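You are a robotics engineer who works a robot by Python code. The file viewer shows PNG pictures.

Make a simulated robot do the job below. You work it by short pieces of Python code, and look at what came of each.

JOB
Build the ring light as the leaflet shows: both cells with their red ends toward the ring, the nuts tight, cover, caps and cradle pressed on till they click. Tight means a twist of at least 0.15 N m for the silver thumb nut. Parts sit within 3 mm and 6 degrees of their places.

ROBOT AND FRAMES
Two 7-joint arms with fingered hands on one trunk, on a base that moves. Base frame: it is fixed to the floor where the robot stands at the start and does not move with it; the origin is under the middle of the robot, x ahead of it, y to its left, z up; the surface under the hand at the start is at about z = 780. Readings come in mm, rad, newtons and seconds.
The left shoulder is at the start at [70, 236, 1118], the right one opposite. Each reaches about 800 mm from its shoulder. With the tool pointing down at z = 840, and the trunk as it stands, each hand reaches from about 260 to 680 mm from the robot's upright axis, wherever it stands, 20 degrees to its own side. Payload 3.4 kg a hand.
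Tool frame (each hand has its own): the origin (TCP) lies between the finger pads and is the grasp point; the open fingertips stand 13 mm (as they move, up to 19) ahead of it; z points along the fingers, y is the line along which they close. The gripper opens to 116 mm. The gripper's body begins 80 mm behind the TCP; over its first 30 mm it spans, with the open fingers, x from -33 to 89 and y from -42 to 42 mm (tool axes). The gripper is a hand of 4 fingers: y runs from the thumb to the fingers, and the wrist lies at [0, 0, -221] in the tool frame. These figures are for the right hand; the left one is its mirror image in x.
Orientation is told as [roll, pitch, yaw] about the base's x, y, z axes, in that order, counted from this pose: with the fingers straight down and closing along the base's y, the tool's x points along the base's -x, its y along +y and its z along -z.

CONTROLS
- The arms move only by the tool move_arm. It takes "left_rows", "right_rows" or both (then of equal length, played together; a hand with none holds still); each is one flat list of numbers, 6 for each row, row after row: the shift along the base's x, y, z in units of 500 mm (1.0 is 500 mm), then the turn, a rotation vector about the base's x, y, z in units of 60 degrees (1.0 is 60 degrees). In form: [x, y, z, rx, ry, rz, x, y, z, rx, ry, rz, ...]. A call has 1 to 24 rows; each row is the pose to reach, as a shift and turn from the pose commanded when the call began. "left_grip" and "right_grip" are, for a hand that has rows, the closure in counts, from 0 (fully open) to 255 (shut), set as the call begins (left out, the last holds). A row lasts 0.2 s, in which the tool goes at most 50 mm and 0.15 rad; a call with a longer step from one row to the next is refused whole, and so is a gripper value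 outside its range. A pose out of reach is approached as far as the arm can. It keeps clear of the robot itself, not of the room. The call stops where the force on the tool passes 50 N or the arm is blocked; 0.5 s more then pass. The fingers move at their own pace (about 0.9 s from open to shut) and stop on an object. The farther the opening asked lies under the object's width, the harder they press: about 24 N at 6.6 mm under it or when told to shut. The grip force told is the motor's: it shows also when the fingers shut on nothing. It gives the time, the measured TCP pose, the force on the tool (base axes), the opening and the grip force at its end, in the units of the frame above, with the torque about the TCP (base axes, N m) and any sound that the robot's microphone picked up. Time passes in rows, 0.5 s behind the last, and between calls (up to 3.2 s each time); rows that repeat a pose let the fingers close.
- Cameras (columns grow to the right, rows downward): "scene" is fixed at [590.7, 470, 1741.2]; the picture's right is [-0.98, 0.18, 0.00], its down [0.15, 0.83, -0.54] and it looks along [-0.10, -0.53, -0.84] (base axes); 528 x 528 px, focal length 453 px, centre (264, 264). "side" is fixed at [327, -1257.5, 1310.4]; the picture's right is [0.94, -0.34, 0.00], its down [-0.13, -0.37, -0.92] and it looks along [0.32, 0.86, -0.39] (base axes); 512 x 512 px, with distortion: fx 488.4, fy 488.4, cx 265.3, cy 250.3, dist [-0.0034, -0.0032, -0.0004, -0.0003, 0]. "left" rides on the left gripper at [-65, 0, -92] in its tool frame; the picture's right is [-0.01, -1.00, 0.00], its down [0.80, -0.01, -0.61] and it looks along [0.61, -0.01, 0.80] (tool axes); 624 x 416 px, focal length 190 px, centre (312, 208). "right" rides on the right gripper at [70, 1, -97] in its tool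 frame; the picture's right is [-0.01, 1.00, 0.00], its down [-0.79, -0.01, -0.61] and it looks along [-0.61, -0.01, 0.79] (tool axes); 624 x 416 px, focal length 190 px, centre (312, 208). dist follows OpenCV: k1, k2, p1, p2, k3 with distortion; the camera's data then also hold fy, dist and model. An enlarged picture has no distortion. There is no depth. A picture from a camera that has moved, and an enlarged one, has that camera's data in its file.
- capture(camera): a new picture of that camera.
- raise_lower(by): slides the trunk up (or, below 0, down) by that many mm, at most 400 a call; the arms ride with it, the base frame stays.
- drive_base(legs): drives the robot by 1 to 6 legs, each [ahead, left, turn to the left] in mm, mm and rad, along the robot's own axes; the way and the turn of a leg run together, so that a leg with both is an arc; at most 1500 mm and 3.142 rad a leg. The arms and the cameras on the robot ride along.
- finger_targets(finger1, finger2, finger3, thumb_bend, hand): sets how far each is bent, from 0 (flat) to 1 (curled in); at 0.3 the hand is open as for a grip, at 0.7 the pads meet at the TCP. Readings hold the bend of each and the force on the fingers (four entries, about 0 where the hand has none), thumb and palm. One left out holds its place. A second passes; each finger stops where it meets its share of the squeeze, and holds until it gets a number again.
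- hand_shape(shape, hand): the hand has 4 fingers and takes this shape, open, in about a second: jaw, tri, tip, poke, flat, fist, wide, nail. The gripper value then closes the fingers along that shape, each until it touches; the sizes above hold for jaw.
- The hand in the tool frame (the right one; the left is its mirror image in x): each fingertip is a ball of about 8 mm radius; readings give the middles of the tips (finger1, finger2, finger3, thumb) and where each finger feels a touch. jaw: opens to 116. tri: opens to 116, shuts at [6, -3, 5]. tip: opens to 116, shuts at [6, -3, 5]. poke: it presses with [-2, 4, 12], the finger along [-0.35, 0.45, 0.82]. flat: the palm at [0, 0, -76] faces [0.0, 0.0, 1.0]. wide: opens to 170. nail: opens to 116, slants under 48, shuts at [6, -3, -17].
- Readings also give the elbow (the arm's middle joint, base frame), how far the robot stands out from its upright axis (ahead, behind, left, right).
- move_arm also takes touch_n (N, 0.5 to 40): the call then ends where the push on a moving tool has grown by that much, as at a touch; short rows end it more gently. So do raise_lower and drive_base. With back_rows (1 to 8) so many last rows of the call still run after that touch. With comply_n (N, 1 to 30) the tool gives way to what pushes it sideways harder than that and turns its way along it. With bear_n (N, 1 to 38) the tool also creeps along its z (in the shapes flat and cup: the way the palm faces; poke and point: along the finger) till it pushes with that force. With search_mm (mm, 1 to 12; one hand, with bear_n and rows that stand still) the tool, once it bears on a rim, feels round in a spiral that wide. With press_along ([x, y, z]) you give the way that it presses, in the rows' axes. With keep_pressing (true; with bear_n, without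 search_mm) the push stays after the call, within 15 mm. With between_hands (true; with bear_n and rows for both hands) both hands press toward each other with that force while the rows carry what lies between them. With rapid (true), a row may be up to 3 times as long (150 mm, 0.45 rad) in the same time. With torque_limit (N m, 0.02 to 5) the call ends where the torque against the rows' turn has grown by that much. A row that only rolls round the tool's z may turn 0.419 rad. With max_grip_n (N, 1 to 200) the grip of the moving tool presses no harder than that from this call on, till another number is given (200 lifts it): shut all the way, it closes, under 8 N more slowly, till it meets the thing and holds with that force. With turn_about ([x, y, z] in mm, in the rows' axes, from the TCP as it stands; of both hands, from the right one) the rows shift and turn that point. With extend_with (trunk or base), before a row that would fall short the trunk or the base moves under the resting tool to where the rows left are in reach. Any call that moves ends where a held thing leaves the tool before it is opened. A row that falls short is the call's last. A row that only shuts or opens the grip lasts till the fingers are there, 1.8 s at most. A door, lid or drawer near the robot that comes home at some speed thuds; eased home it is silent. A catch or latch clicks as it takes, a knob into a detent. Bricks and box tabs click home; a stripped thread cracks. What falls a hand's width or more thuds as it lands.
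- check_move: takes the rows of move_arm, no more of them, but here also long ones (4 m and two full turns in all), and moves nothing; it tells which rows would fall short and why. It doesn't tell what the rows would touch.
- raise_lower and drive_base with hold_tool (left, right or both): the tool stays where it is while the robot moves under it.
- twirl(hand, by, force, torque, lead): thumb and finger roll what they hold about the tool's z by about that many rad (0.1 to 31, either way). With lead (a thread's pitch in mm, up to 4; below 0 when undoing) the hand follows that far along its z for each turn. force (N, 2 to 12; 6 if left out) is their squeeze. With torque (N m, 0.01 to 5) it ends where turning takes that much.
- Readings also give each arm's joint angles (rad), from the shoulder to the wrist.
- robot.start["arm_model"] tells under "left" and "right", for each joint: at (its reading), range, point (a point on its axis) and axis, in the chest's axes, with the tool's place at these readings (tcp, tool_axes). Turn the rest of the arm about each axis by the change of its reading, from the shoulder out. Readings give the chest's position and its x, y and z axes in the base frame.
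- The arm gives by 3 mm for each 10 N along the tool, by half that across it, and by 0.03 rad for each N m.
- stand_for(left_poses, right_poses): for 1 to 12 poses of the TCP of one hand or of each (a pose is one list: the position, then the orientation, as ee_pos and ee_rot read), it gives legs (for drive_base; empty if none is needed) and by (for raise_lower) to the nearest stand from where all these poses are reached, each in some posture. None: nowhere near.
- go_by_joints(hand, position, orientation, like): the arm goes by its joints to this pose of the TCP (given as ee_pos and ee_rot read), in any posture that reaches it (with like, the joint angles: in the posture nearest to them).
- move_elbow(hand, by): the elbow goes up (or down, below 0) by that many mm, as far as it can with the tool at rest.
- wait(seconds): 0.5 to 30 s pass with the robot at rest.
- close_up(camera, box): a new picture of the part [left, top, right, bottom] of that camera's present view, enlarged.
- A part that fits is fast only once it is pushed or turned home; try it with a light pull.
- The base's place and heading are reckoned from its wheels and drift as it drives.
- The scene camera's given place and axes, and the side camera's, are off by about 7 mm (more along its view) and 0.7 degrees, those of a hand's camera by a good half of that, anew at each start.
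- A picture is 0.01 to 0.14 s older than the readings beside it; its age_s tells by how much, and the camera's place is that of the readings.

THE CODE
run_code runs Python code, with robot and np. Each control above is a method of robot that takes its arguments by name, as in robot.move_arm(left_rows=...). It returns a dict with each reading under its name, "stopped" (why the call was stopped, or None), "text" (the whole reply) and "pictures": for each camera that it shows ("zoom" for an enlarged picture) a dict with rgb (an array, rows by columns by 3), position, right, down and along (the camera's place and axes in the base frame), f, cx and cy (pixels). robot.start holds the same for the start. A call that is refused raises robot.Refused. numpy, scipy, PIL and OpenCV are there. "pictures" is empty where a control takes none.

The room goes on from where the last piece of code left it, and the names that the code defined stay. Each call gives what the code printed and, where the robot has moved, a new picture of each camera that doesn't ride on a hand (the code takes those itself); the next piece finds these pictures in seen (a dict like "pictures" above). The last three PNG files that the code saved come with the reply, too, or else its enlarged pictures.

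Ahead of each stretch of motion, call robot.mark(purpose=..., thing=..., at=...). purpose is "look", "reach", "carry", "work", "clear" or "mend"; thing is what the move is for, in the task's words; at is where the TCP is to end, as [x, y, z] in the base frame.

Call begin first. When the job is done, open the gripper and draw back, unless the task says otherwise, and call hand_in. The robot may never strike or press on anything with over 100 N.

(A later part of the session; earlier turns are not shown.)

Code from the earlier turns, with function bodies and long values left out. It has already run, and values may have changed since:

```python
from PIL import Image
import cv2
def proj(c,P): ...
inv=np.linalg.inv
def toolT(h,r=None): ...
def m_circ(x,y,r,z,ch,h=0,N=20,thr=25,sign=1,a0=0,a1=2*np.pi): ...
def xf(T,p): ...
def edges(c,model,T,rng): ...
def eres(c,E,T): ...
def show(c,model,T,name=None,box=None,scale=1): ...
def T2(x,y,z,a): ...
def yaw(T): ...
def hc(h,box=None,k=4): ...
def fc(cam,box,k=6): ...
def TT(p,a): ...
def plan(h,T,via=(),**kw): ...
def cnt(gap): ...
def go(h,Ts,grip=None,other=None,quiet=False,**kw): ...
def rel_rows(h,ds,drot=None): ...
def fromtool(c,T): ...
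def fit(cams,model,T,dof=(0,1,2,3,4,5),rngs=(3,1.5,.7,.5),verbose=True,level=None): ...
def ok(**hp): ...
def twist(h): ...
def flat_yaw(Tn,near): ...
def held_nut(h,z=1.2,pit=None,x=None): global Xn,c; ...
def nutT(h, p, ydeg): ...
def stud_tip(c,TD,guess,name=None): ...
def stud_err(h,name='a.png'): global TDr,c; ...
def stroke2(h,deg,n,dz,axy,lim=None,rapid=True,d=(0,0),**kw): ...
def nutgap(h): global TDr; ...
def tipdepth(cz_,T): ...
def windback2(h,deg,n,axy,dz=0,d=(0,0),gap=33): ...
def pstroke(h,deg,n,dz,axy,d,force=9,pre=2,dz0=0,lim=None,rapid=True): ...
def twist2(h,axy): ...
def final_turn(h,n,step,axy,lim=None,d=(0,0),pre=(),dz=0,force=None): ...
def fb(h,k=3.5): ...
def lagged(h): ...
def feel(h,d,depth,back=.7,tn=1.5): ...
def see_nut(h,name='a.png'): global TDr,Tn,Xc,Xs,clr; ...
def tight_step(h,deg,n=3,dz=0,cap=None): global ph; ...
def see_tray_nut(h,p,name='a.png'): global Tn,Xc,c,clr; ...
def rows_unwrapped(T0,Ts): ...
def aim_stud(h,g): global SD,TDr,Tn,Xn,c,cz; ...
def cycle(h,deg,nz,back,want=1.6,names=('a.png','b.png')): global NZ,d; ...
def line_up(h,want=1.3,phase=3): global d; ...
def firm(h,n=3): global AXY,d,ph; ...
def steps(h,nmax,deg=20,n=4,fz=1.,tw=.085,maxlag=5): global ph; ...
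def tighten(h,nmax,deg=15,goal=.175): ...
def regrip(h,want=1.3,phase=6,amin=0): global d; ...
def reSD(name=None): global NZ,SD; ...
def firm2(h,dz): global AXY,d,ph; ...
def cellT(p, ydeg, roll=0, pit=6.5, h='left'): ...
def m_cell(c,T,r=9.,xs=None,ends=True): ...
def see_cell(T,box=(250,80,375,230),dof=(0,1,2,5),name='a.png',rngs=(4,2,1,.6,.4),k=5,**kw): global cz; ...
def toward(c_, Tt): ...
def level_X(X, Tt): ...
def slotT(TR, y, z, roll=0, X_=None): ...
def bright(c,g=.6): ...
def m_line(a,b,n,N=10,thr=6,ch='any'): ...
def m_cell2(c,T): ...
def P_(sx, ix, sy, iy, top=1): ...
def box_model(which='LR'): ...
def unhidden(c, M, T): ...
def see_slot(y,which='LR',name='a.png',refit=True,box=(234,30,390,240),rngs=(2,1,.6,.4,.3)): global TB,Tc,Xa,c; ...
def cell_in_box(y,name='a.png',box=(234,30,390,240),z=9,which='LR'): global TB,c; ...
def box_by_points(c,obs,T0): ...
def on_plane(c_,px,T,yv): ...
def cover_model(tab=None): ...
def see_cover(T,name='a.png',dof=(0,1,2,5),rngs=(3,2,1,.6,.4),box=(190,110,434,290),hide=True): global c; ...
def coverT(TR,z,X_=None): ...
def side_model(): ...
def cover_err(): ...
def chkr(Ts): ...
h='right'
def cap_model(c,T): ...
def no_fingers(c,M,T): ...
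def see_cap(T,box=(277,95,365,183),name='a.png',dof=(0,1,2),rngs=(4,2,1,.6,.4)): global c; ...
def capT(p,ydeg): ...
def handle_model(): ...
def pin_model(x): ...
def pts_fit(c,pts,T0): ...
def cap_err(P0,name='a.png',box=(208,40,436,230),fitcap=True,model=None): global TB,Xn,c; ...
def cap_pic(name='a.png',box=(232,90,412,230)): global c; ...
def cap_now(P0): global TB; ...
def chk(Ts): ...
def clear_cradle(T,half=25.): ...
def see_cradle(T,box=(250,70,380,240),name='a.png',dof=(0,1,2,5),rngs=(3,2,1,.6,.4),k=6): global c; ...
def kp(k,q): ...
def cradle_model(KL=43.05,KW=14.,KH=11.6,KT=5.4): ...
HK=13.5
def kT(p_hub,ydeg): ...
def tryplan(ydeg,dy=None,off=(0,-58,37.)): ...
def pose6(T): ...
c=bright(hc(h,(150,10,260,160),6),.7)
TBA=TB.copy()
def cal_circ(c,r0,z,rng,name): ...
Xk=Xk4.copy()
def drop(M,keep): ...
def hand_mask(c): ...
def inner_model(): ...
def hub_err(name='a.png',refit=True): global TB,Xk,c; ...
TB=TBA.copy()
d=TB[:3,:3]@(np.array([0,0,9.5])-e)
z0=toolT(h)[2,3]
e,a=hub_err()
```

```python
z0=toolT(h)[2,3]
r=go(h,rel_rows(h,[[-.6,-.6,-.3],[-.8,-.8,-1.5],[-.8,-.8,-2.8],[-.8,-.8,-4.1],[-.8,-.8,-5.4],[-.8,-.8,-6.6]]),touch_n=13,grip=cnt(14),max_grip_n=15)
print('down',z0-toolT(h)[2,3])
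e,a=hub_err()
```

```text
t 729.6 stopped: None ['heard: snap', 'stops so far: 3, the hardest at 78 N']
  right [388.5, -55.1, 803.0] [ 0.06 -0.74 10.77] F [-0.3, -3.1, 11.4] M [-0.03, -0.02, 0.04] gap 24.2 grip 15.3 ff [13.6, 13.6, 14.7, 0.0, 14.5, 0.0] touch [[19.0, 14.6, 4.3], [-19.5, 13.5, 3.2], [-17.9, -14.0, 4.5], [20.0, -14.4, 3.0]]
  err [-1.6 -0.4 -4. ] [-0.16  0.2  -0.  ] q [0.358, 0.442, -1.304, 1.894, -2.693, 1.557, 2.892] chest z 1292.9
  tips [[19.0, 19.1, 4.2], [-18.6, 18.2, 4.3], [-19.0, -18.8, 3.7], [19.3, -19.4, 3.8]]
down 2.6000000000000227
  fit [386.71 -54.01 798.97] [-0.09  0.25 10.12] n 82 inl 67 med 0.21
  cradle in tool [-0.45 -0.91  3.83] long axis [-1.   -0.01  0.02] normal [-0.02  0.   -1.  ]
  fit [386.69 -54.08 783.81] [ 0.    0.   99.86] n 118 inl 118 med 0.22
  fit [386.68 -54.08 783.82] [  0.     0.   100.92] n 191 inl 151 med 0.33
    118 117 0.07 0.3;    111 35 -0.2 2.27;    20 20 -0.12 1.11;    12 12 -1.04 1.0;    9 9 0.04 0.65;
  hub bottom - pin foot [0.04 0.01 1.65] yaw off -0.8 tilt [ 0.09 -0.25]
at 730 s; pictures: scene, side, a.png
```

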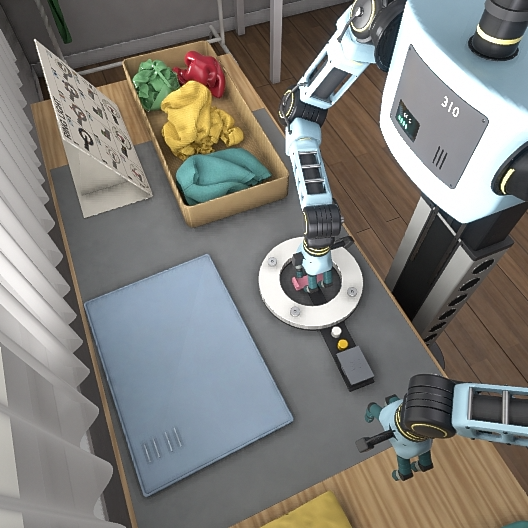

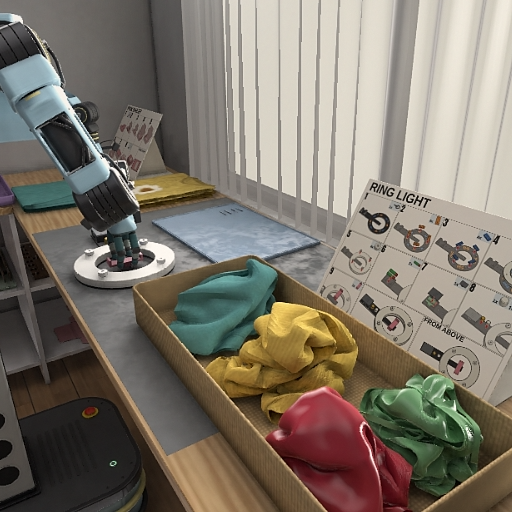

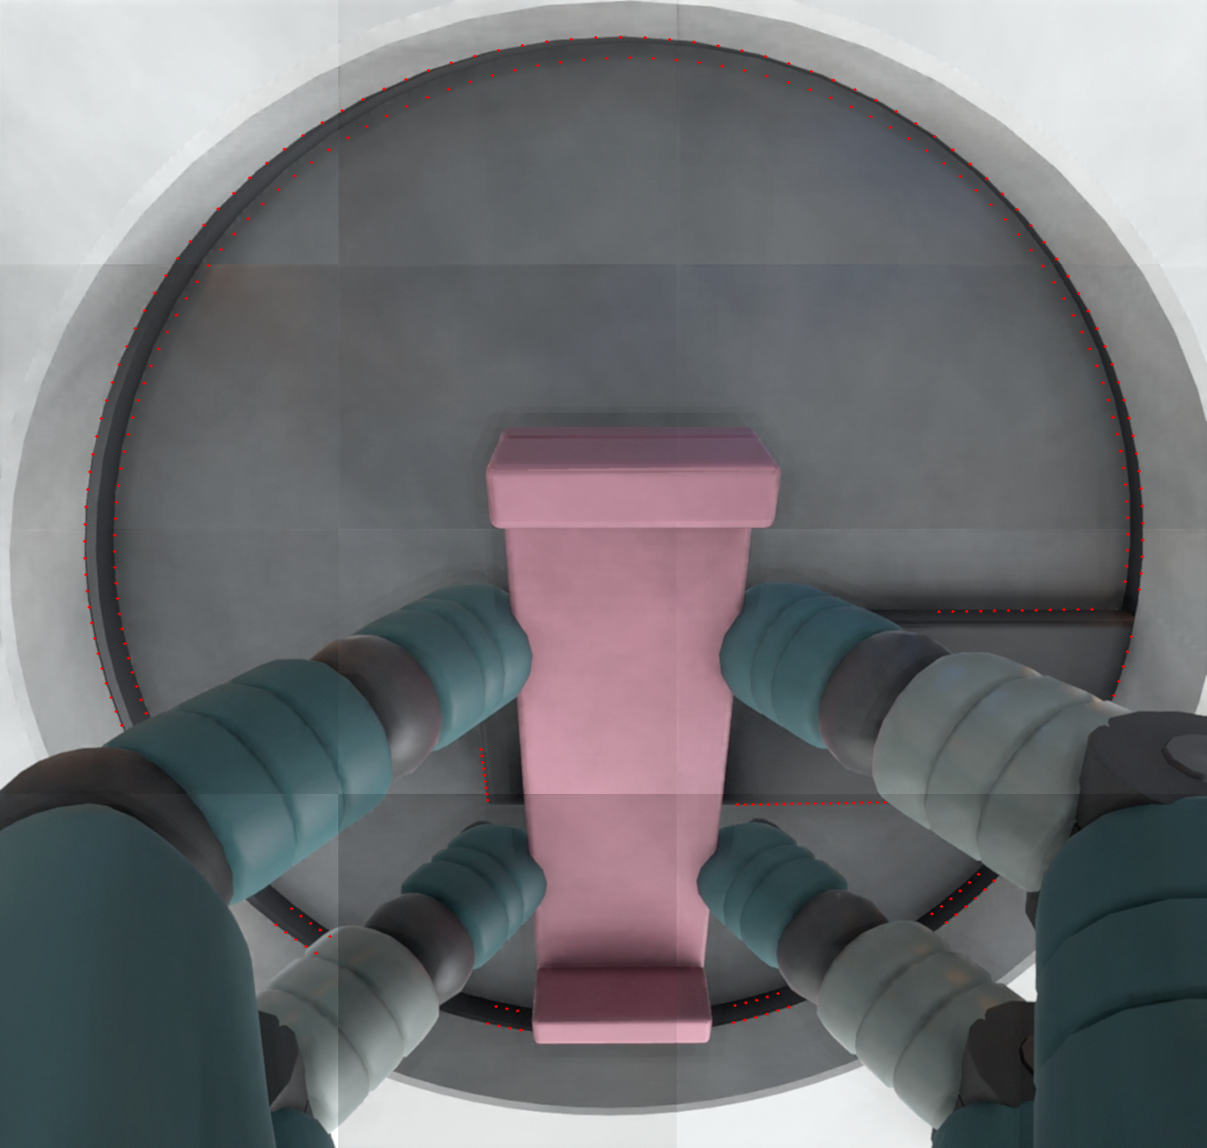

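```python
z0=toolT(h)[2,3]
r=go(h,rel_rows(h,[[0,-.6,z] for z in(2,4,5.6,5.6,5.6)]),max_grip_n=12)
print('up',toolT(h)[2,3]-z0); print([l for l in r['text'].split('\n') if 'heard' in l or 'mean' in l])
e,a=hub_err()
```

```text
t 730.7 stopped: None ['stops so far: 3, the hardest at 78 N']
  right [387.4, -54.9, 803.0] [ 0.06 -0.63 10.77] F [0.9, -0.2, -0.9] M [-0.03, 0.01, -0.02] gap 24.2 grip 11.6 ff [11.0, 11.8, 12.2, 0.0, 11.3, 0.1] touch [[18.7, 13.9, 3.8], [-18.8, 14.1, 4.1], [-19.2, -13.5, 3.3], [19.1, -14.1, 4.4]]
  err [ 1.1 -0.8  5.6] [ 0.02 -0.11 -0.  ] q [0.358, 0.443, -1.304, 1.902, -2.693, 1.56, 2.894] chest z 1293.1
  tips [[19.0, 19.1, 4.2], [-18.6, 18.2, 4.3], [-19.0, -18.8, 3.7], [19.3, -19.4, 3.8]]
up 0.0
['left_mean force: [0.3, 0.15, -0.07]', 'right_mean force: [0.82, -0.06, -0.19]']
  fit [387.45 -54.48 799.02] [-0.18  0.27 10.15] n 79 inl 66 med 0.24
  cradle in tool [-0.61 -0.78  4.71] long axis [-1.   -0.01  0.01] normal [-0.01  0.   -1.  ]
  fit [387.45 -54.63 783.83] [ 0.    0.   99.86] n 117 inl 116 med 0.26
  fit [387.43 -54.63 783.84] [  0.     0.   100.55] n 180 inl 151 med 0.38
    118 117 0.03 0.36;    110 32 -0.53 2.07;    20 19 -0.13 0.49;    12 1 -3.66 0.0;    9 9 0.57 1.0;
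  hub bottom - pin foot [0.1  0.02 1.68] yaw off -0.4 tilt [ 0.18 -0.28]
at 731 s; pictures: scene, side, a.png
```

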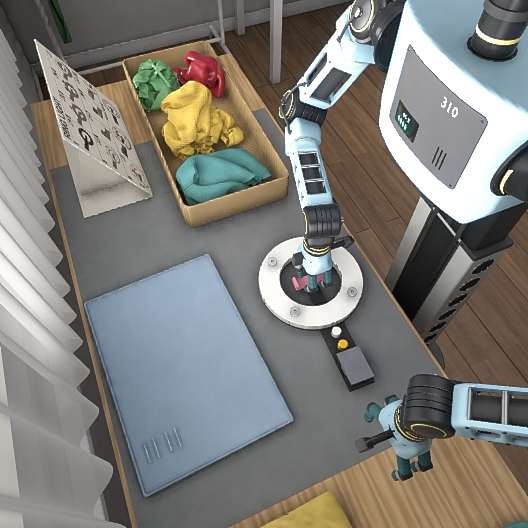

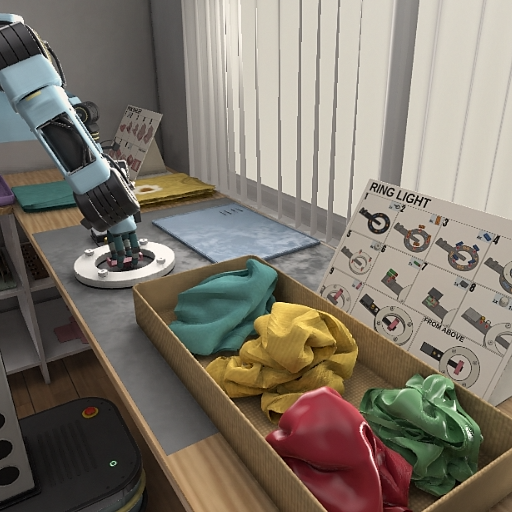

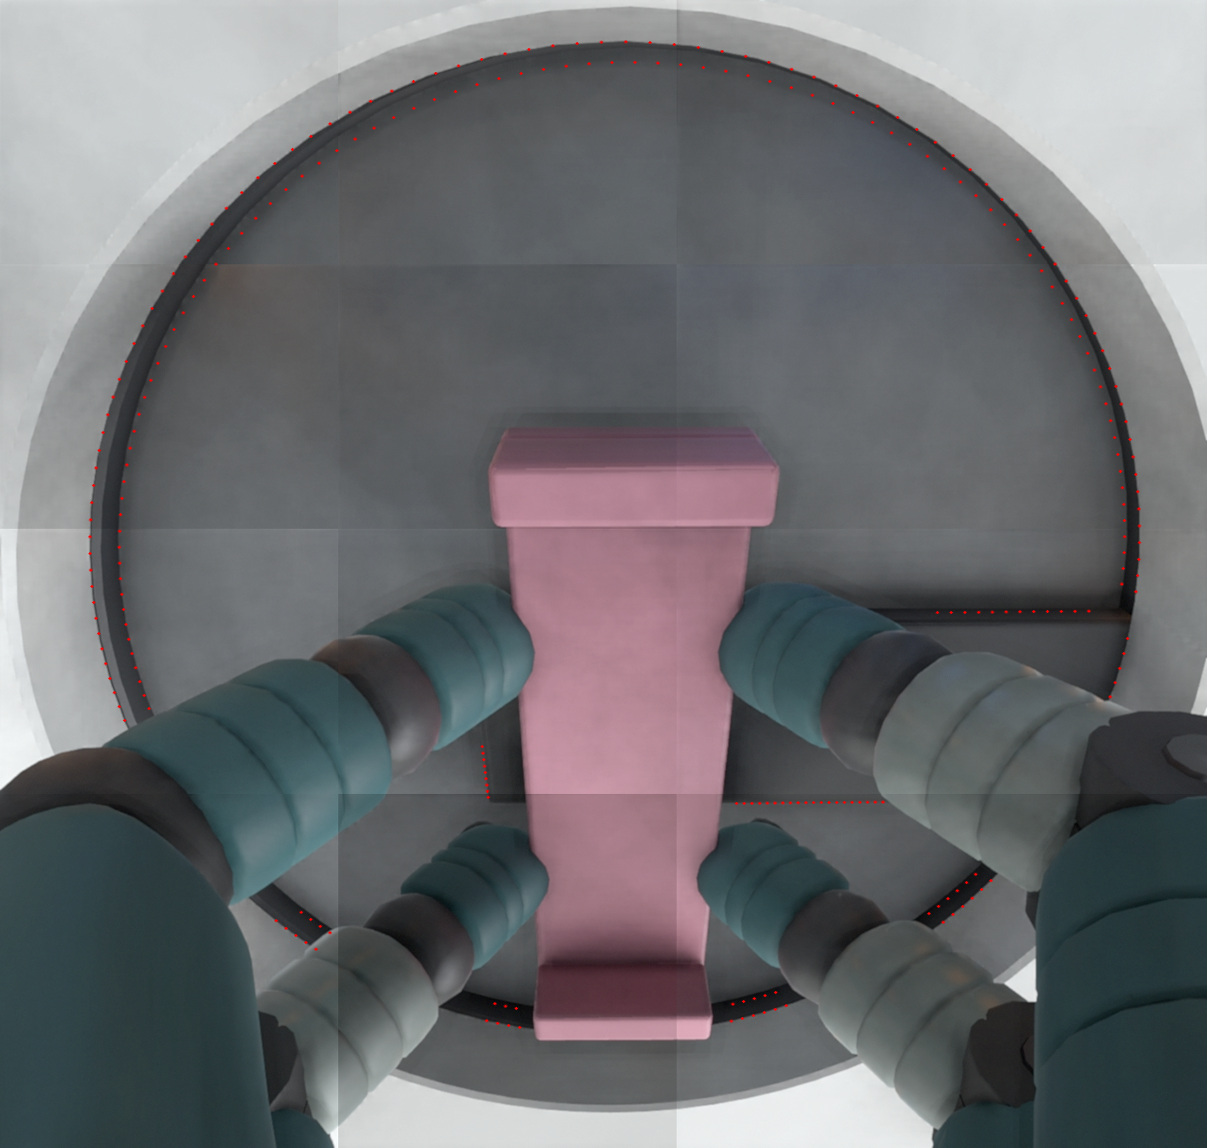

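```python
r=go(h,rel_rows(h,[[0,0,z] for z in(1.6,1.6,1.6)]))
print([l for l in r['text'].split('\n') if 'heard' in l or 'mean' in l])
e,a=hub_err(name=None)
c2=fc('side',(95,225,155,285),6); Image.fromarray(cv2.resize(c2['rgb'].astype(np.uint8),None,fx=2,fy=2,interpolation=cv2.INTER_CUBIC)).save('b.png')
```

```text
t 731.4 stopped: None ['stops so far: 3, the hardest at 78 N']
  right [387.4, -54.9, 803.3] [ 0.06 -0.52 10.77] F [2.0, -0.7, -4.9] M [-0.06, 0.01, 0.02] gap 24.3 grip 12.1 ff [10.5, 11.2, 11.5, 0.0, 11.2, 0.0] touch [[19.2, 13.9, 4.0], [-18.8, 14.1, 4.3], [-19.1, -14.2, 4.0], [19.6, -14.1, 3.9]]
  err [0.  0.  1.3] [ 0.02 -0.11  0.  ] q [0.358, 0.445, -1.304, 1.904, -2.693, 1.562, 2.894] chest z 1293.2
  tips [[18.7, 18.9, 3.4], [-18.6, 18.2, 4.3], [-19.0, -18.8, 3.7], [19.3, -19.4, 3.8]]
['left_mean force: [-0.27, 0.12, -0.32]', 'right_mean force: [1.69, -0.35, -4.22]']
  fit [387.47 -54.47 799.07] [-0.18  0.28 10.13] n 80 inl 66 med 0.25
  cradle in tool [-0.67 -0.82  5.03] long axis [-1.   -0.01  0.01] normal [-0.01  0.   -1.  ]
  fit [387.47 -54.61 783.88] [ 0.    0.   99.86] n 117 inl 116 med 0.24
  fit [387.46 -54.61 783.91] [  0.     0.   100.95] n 186 inl 147 med 0.37
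    118 117 0.02 0.36;    110 33 -0.42 2.21;    20 19 -1.01 0.81;    12 12 -0.96 0.96;    8 8 0.06 0.5;
  hub bottom - pin foot [0.09 0.03 1.67] yaw off -0.82 tilt [ 0.17 -0.28]
at 731 s; pictures: scene, side, b.png
```

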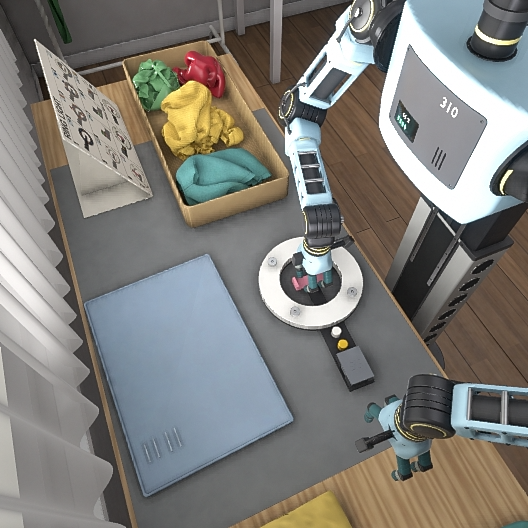

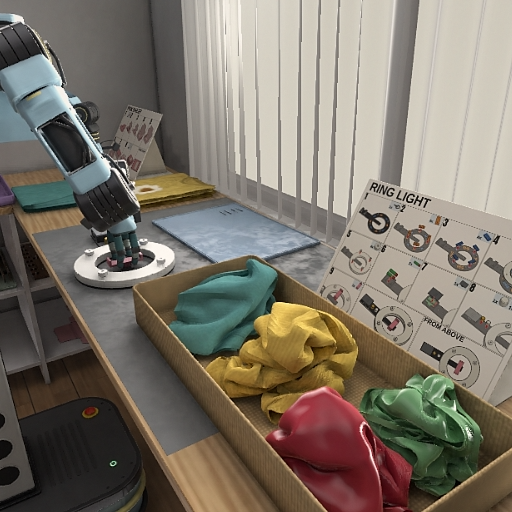

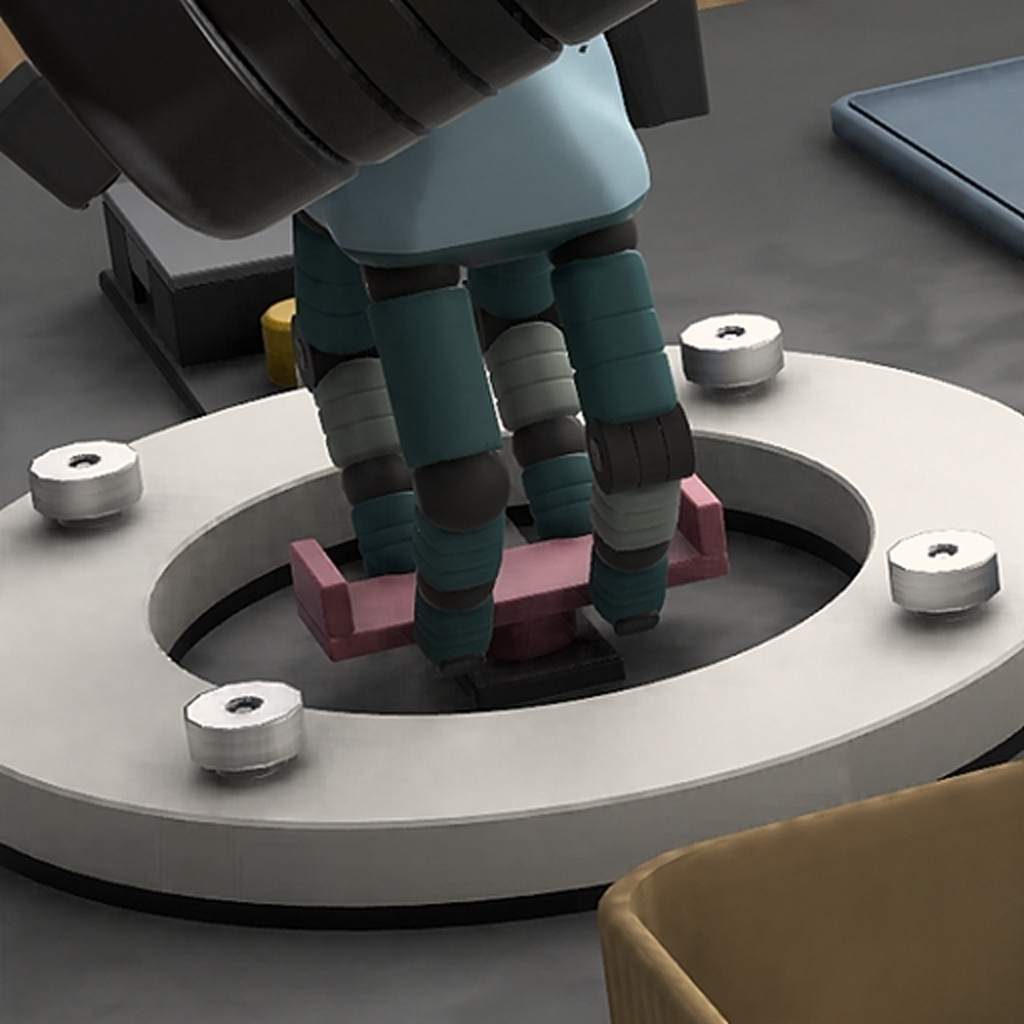

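```python
T0=toolT(h); Tend=TT([385,-215,965],np.radians(10))
robot.mark(purpose='clear',thing='pink cradle',at=[385,-215,965])
Ta=T0.copy(); Ta[2,3]+=60
Ts=rel_rows(h,[[0,0,-1.2],[0,0,-1.2],[0,0,4],[0,0,22],[0,0,50]])
print(ok(right=Ts))
r=go(h,Ts,grip=cnt(52),max_grip_n=200)
c=bright(hc(h,(130,0,494,280),3),.8); Image.fromarray(c['rgb'].astype(np.uint8)).save('a.png')
Ts=plan(h,Tend,via=[toolT(h)[:3,3]+[0,-15,60]],v=42); print(ok(right=Ts))
if ok(right=Ts)=='ok': r=go(h,Ts,grip=cnt(85))
c2=fc('scene',(240,220,400,400),6); Image.fromarray(c2['rgb'].astype(np.uint8)).save('b.png')
c2=fc('side',(65,210,185,300),6); Image.fromarray(cv2.resize(c2['rgb'].astype(np.uint8),None,fx=1.6,fy=1.6,interpolation=cv2.INTER_CUBIC)).save('c.png')
```

```text
ok
t 732.9 stopped: None ['stops so far: 3, the hardest at 78 N']
  right [387.7, -57.5, 856.2] [ 0.17 -0.74 10.77] F [-0.8, 0.4, -0.1] M [0.02, -0.02, 0.01] gap 51.4 grip 0.1 ff [0.1, 0.0, 0.0, 0.1, 0.0, 0.0] touch None
  err [-0.3  2.6 -2.9] [-0.16  0.2  -0.  ] q [0.384, 0.463, -1.257, 2.061, -2.644, 1.71, 2.923] chest z 1293.2
  tips [[19.7, 32.6, 5.1], [-18.9, 33.6, 4.0], [-18.5, -34.2, 5.3], [19.4, -33.8, 4.8]]
right hand would fall short: row 5, 6, 7 (row 5: joint 4 at its end (1 is at the shoulder); short by 20.0 mm and 0.0 rad; the last pose is in reach wi
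at 733 s; pictures: scene, side, a.png, b.png, c.png
```

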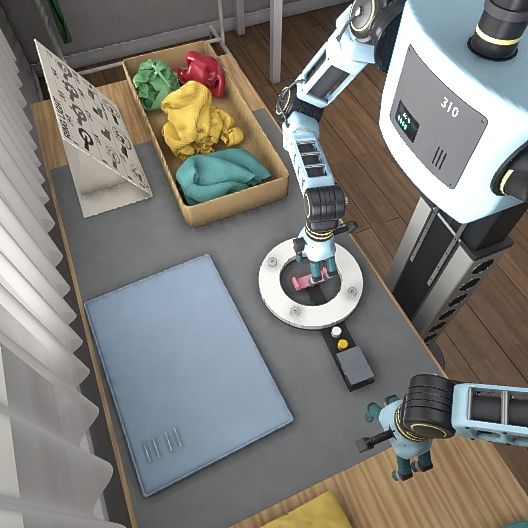

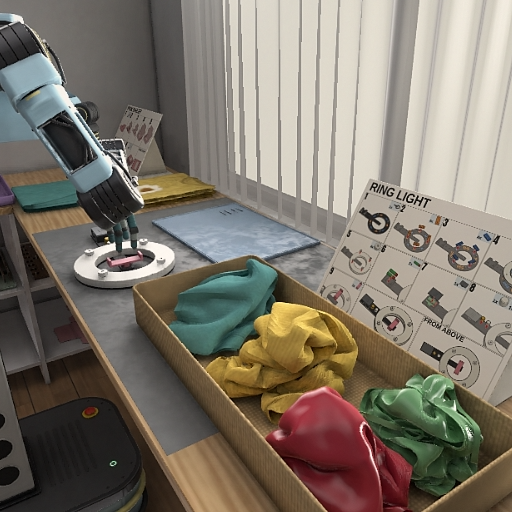

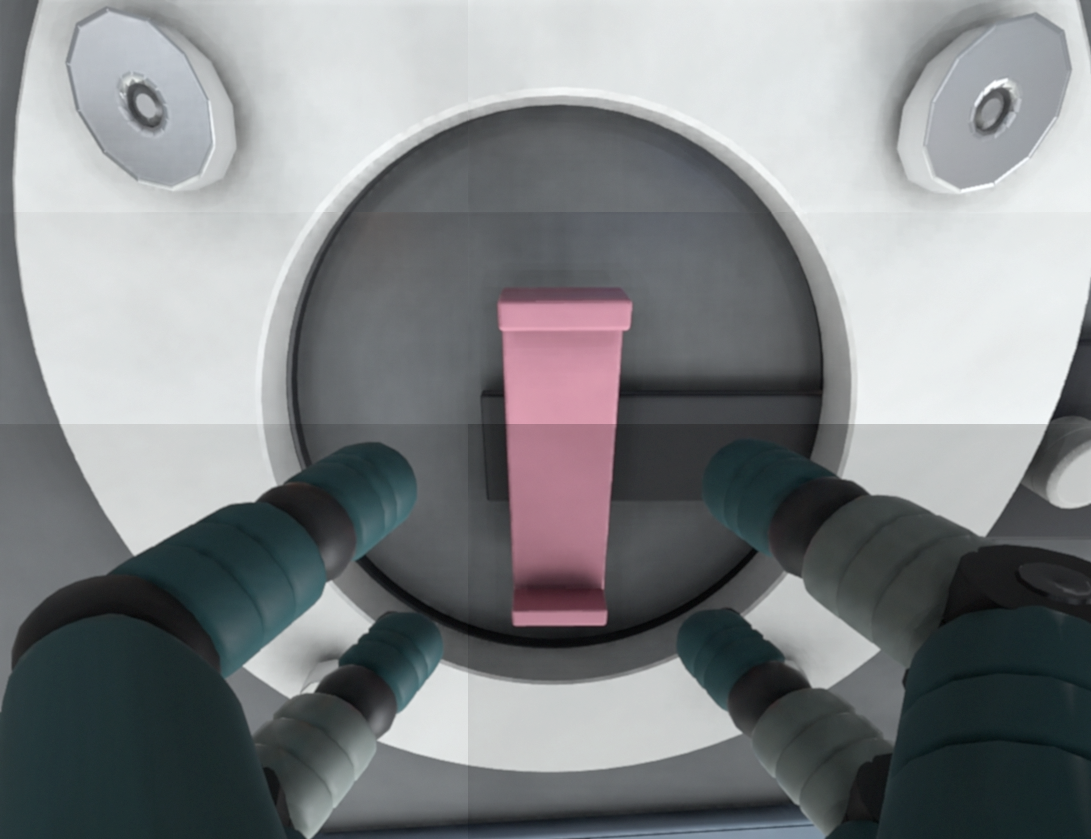

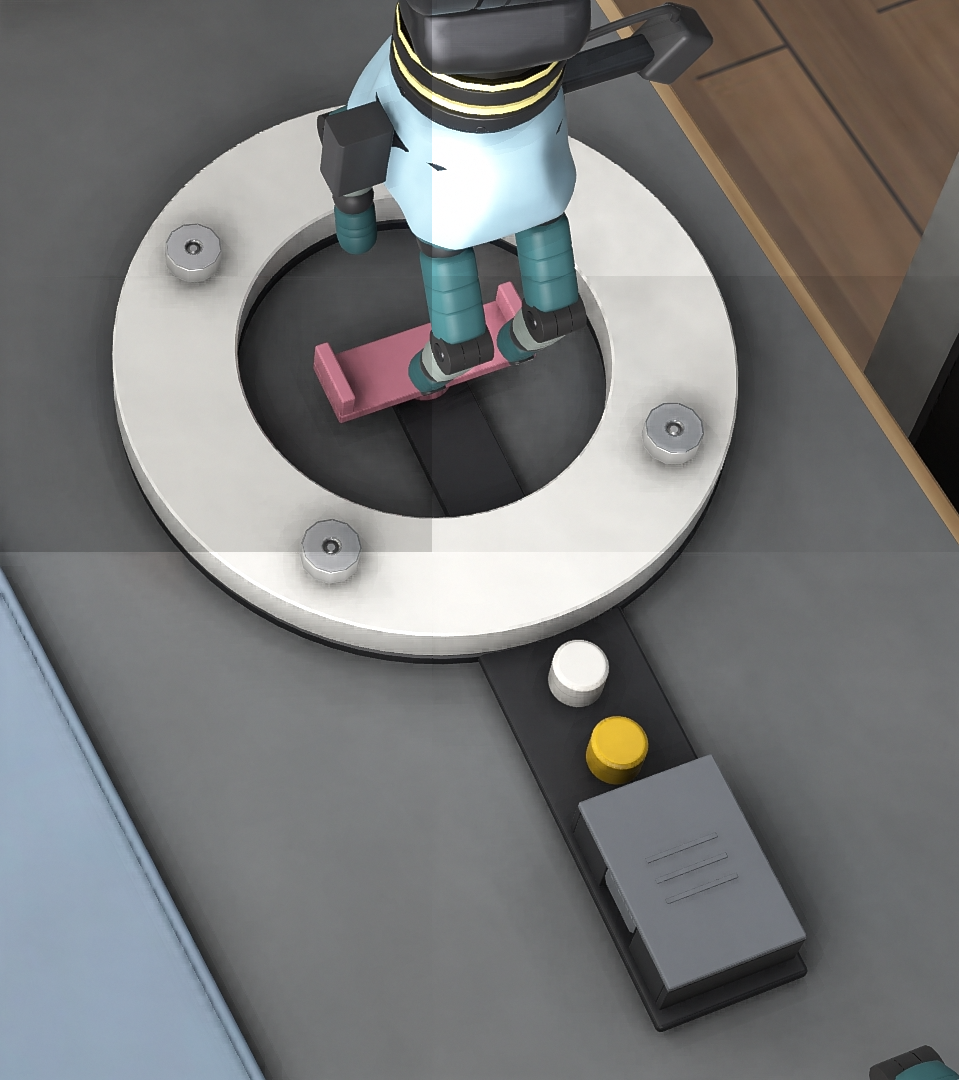

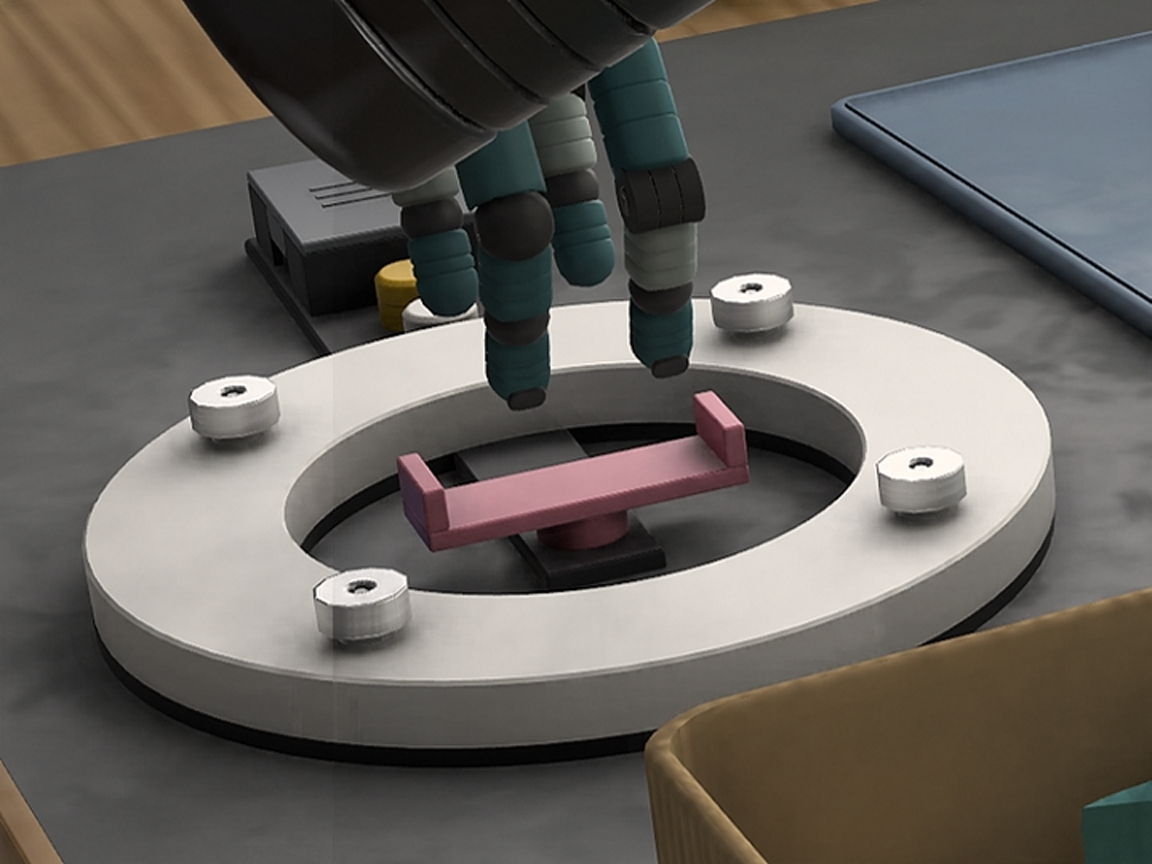

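```python
for P in([470,-225,935],[500,-215,930],[520,-200,920]):
    Tend=TT(P,np.radians(10)); Ts=plan(h,Tend,via=[toolT(h)[:3,3]+[15,-25,45]],v=42); o=ok(right=Ts); print(P,o)
    if o=='ok': break
if o=='ok':
    robot.mark(purpose='clear',thing='ring light',at=[float(v) for v in P]); r=go(h,Ts,grip=cnt(85))
c2=fc('scene',(240,220,400,400),6); Image.fromarray(c2['rgb'].astype(np.uint8)).save('b.png')
c2=fc('side',(65,210,185,300),6); Image.fromarray(cv2.resize(c2['rgb'].astype(np.uint8),None,fx=1.6,fy=1.6,interpolation=cv2.INTER_CUBIC)).save('c.png')
s0=robot.start['pictures']['scene']['rgb']; s1=robot.capture(camera='scene')['pictures']['scene']['rgb']
Image.fromarray(np.hstack([s0,s1]).astype(np.uint8)).resize((1584,792),Image.LANCZOS).save('d.png')
```

```text
[470, -225, 935] ok
t 735.0 stopped: None ['stops so far: 3, the hardest at 78 N']
  right [468.1, -222.0, 931.2] [0.23 0.11 9.97] F [-0.5, 0.6, -0.2] M [0.03, 0.0, -0.01] gap 84.6 grip 0.1 ff [0.0, 0.1, 0.1, 0.1, 0.1, 0.1] touch None
  err [ 1.9 -3.   3.8] [-0.21 -0.15  0.03] q [0.339, 1.101, -0.829, 2.354, -2.192, 1.588, 2.656] chest z 1292.5
  tips [[19.0, 49.6, 5.6], [-18.6, 49.9, 3.7], [-18.5, -49.2, 4.9], [18.8, -51.2, 5.3]]
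at 735 s; pictures: scene, side, b.png, c.png, d.png
```

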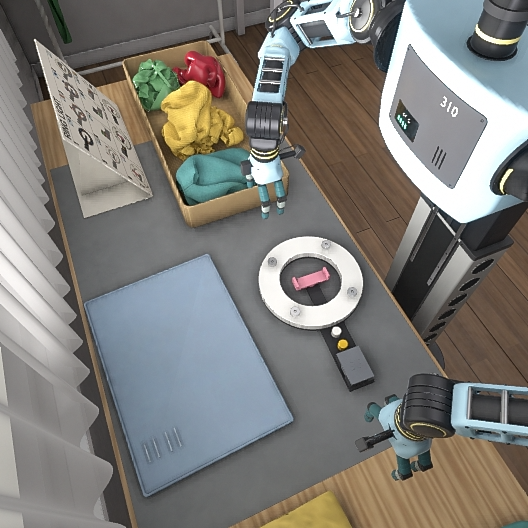

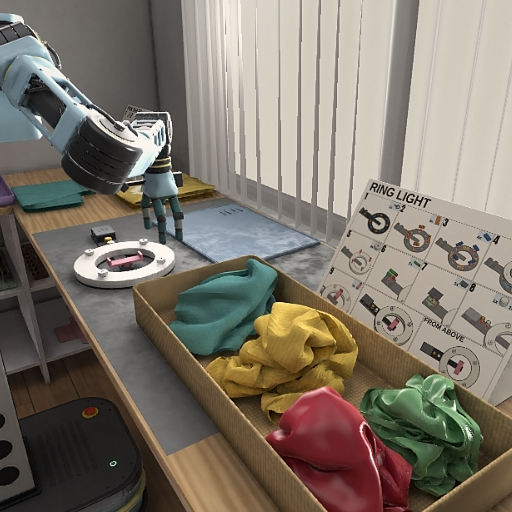

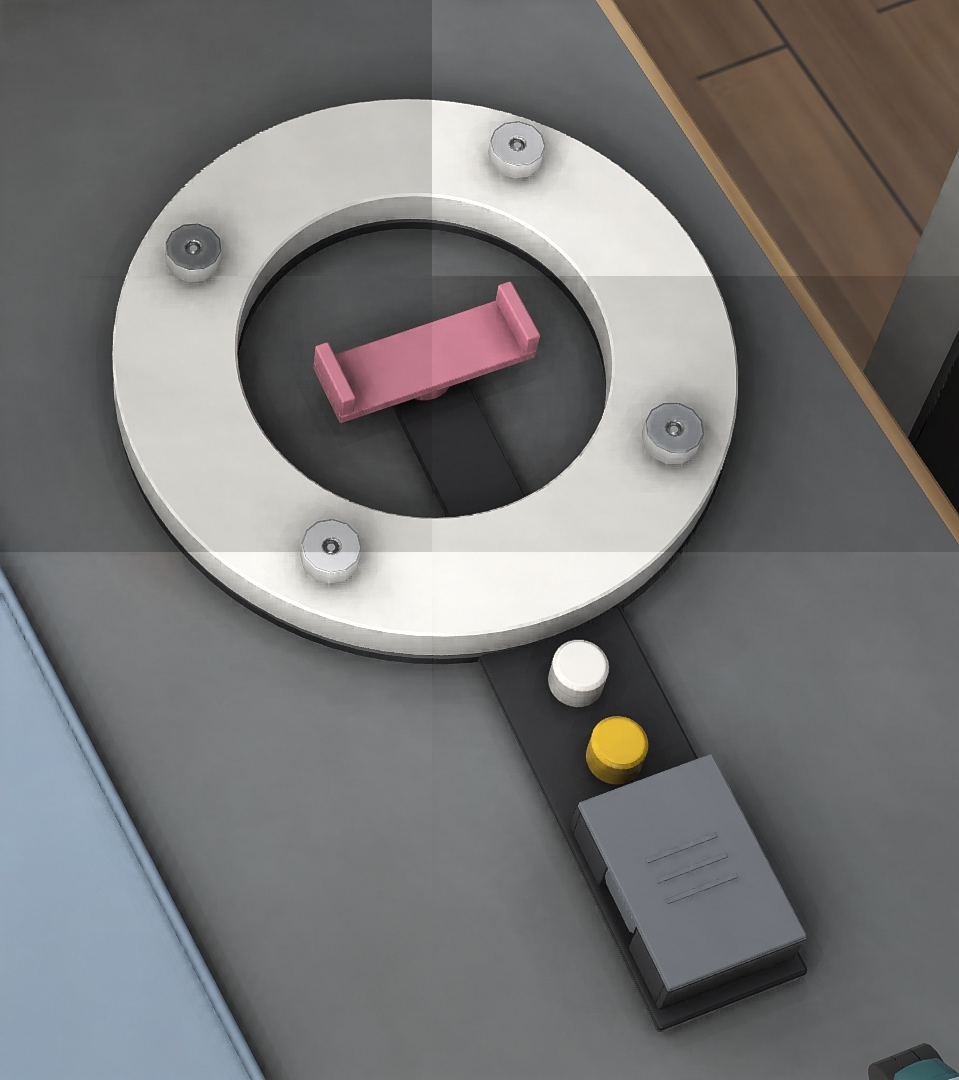

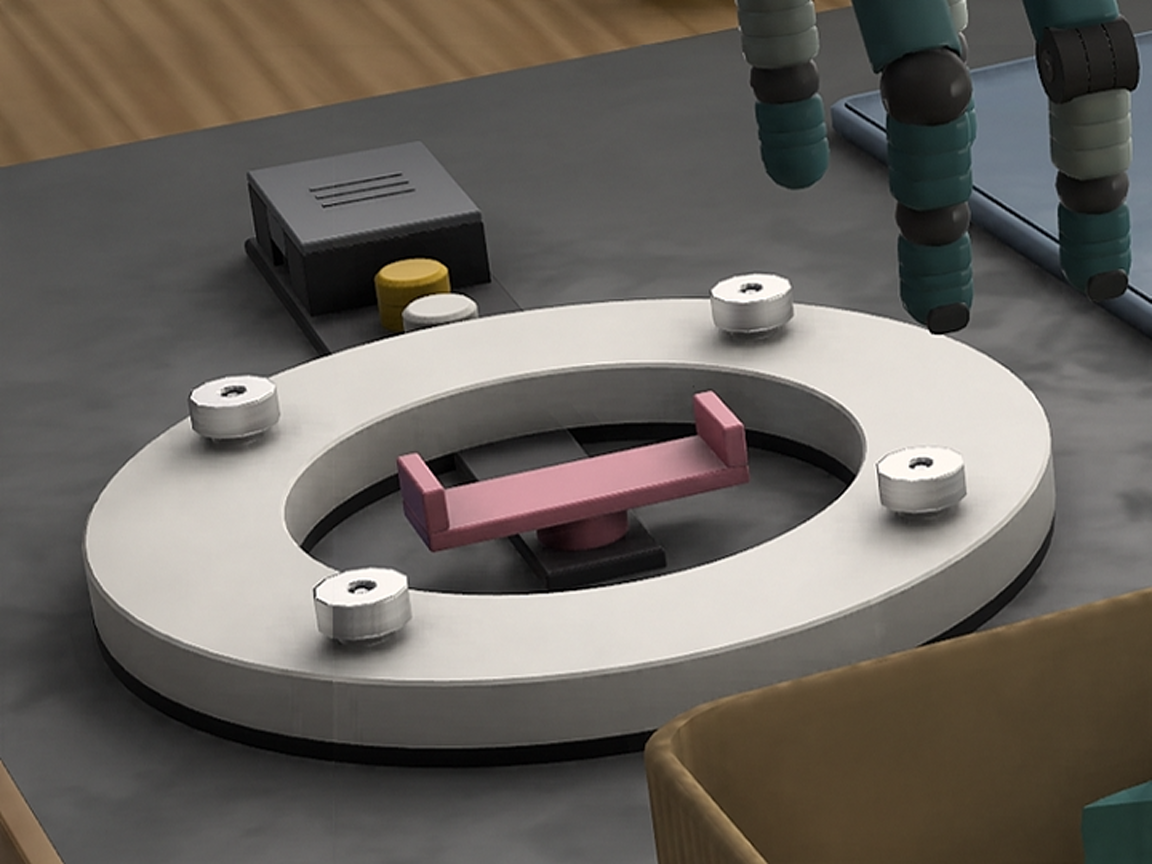

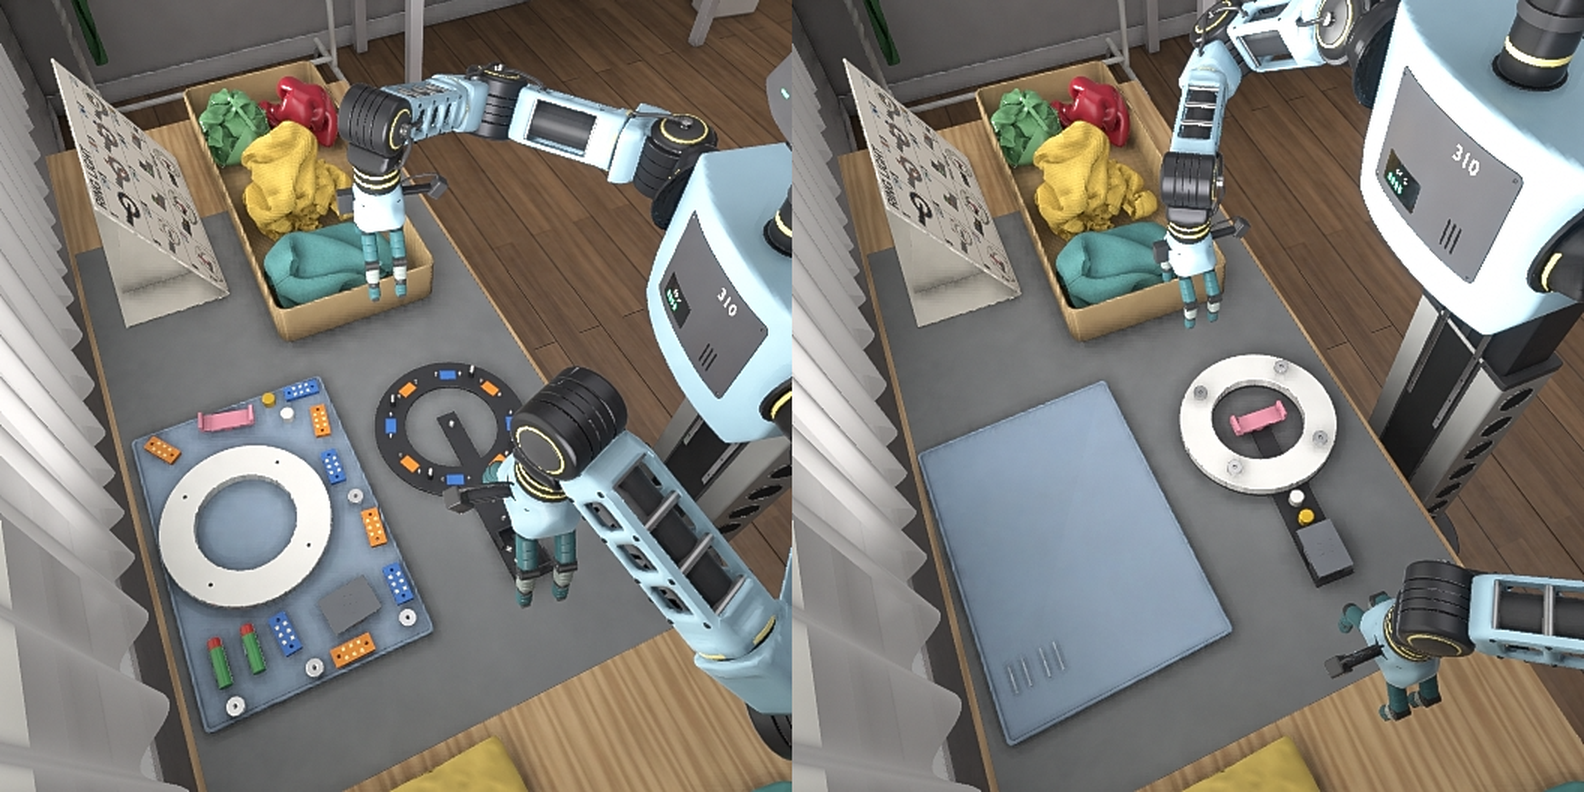

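Request:
hand_in()

```text
Handed in.
```

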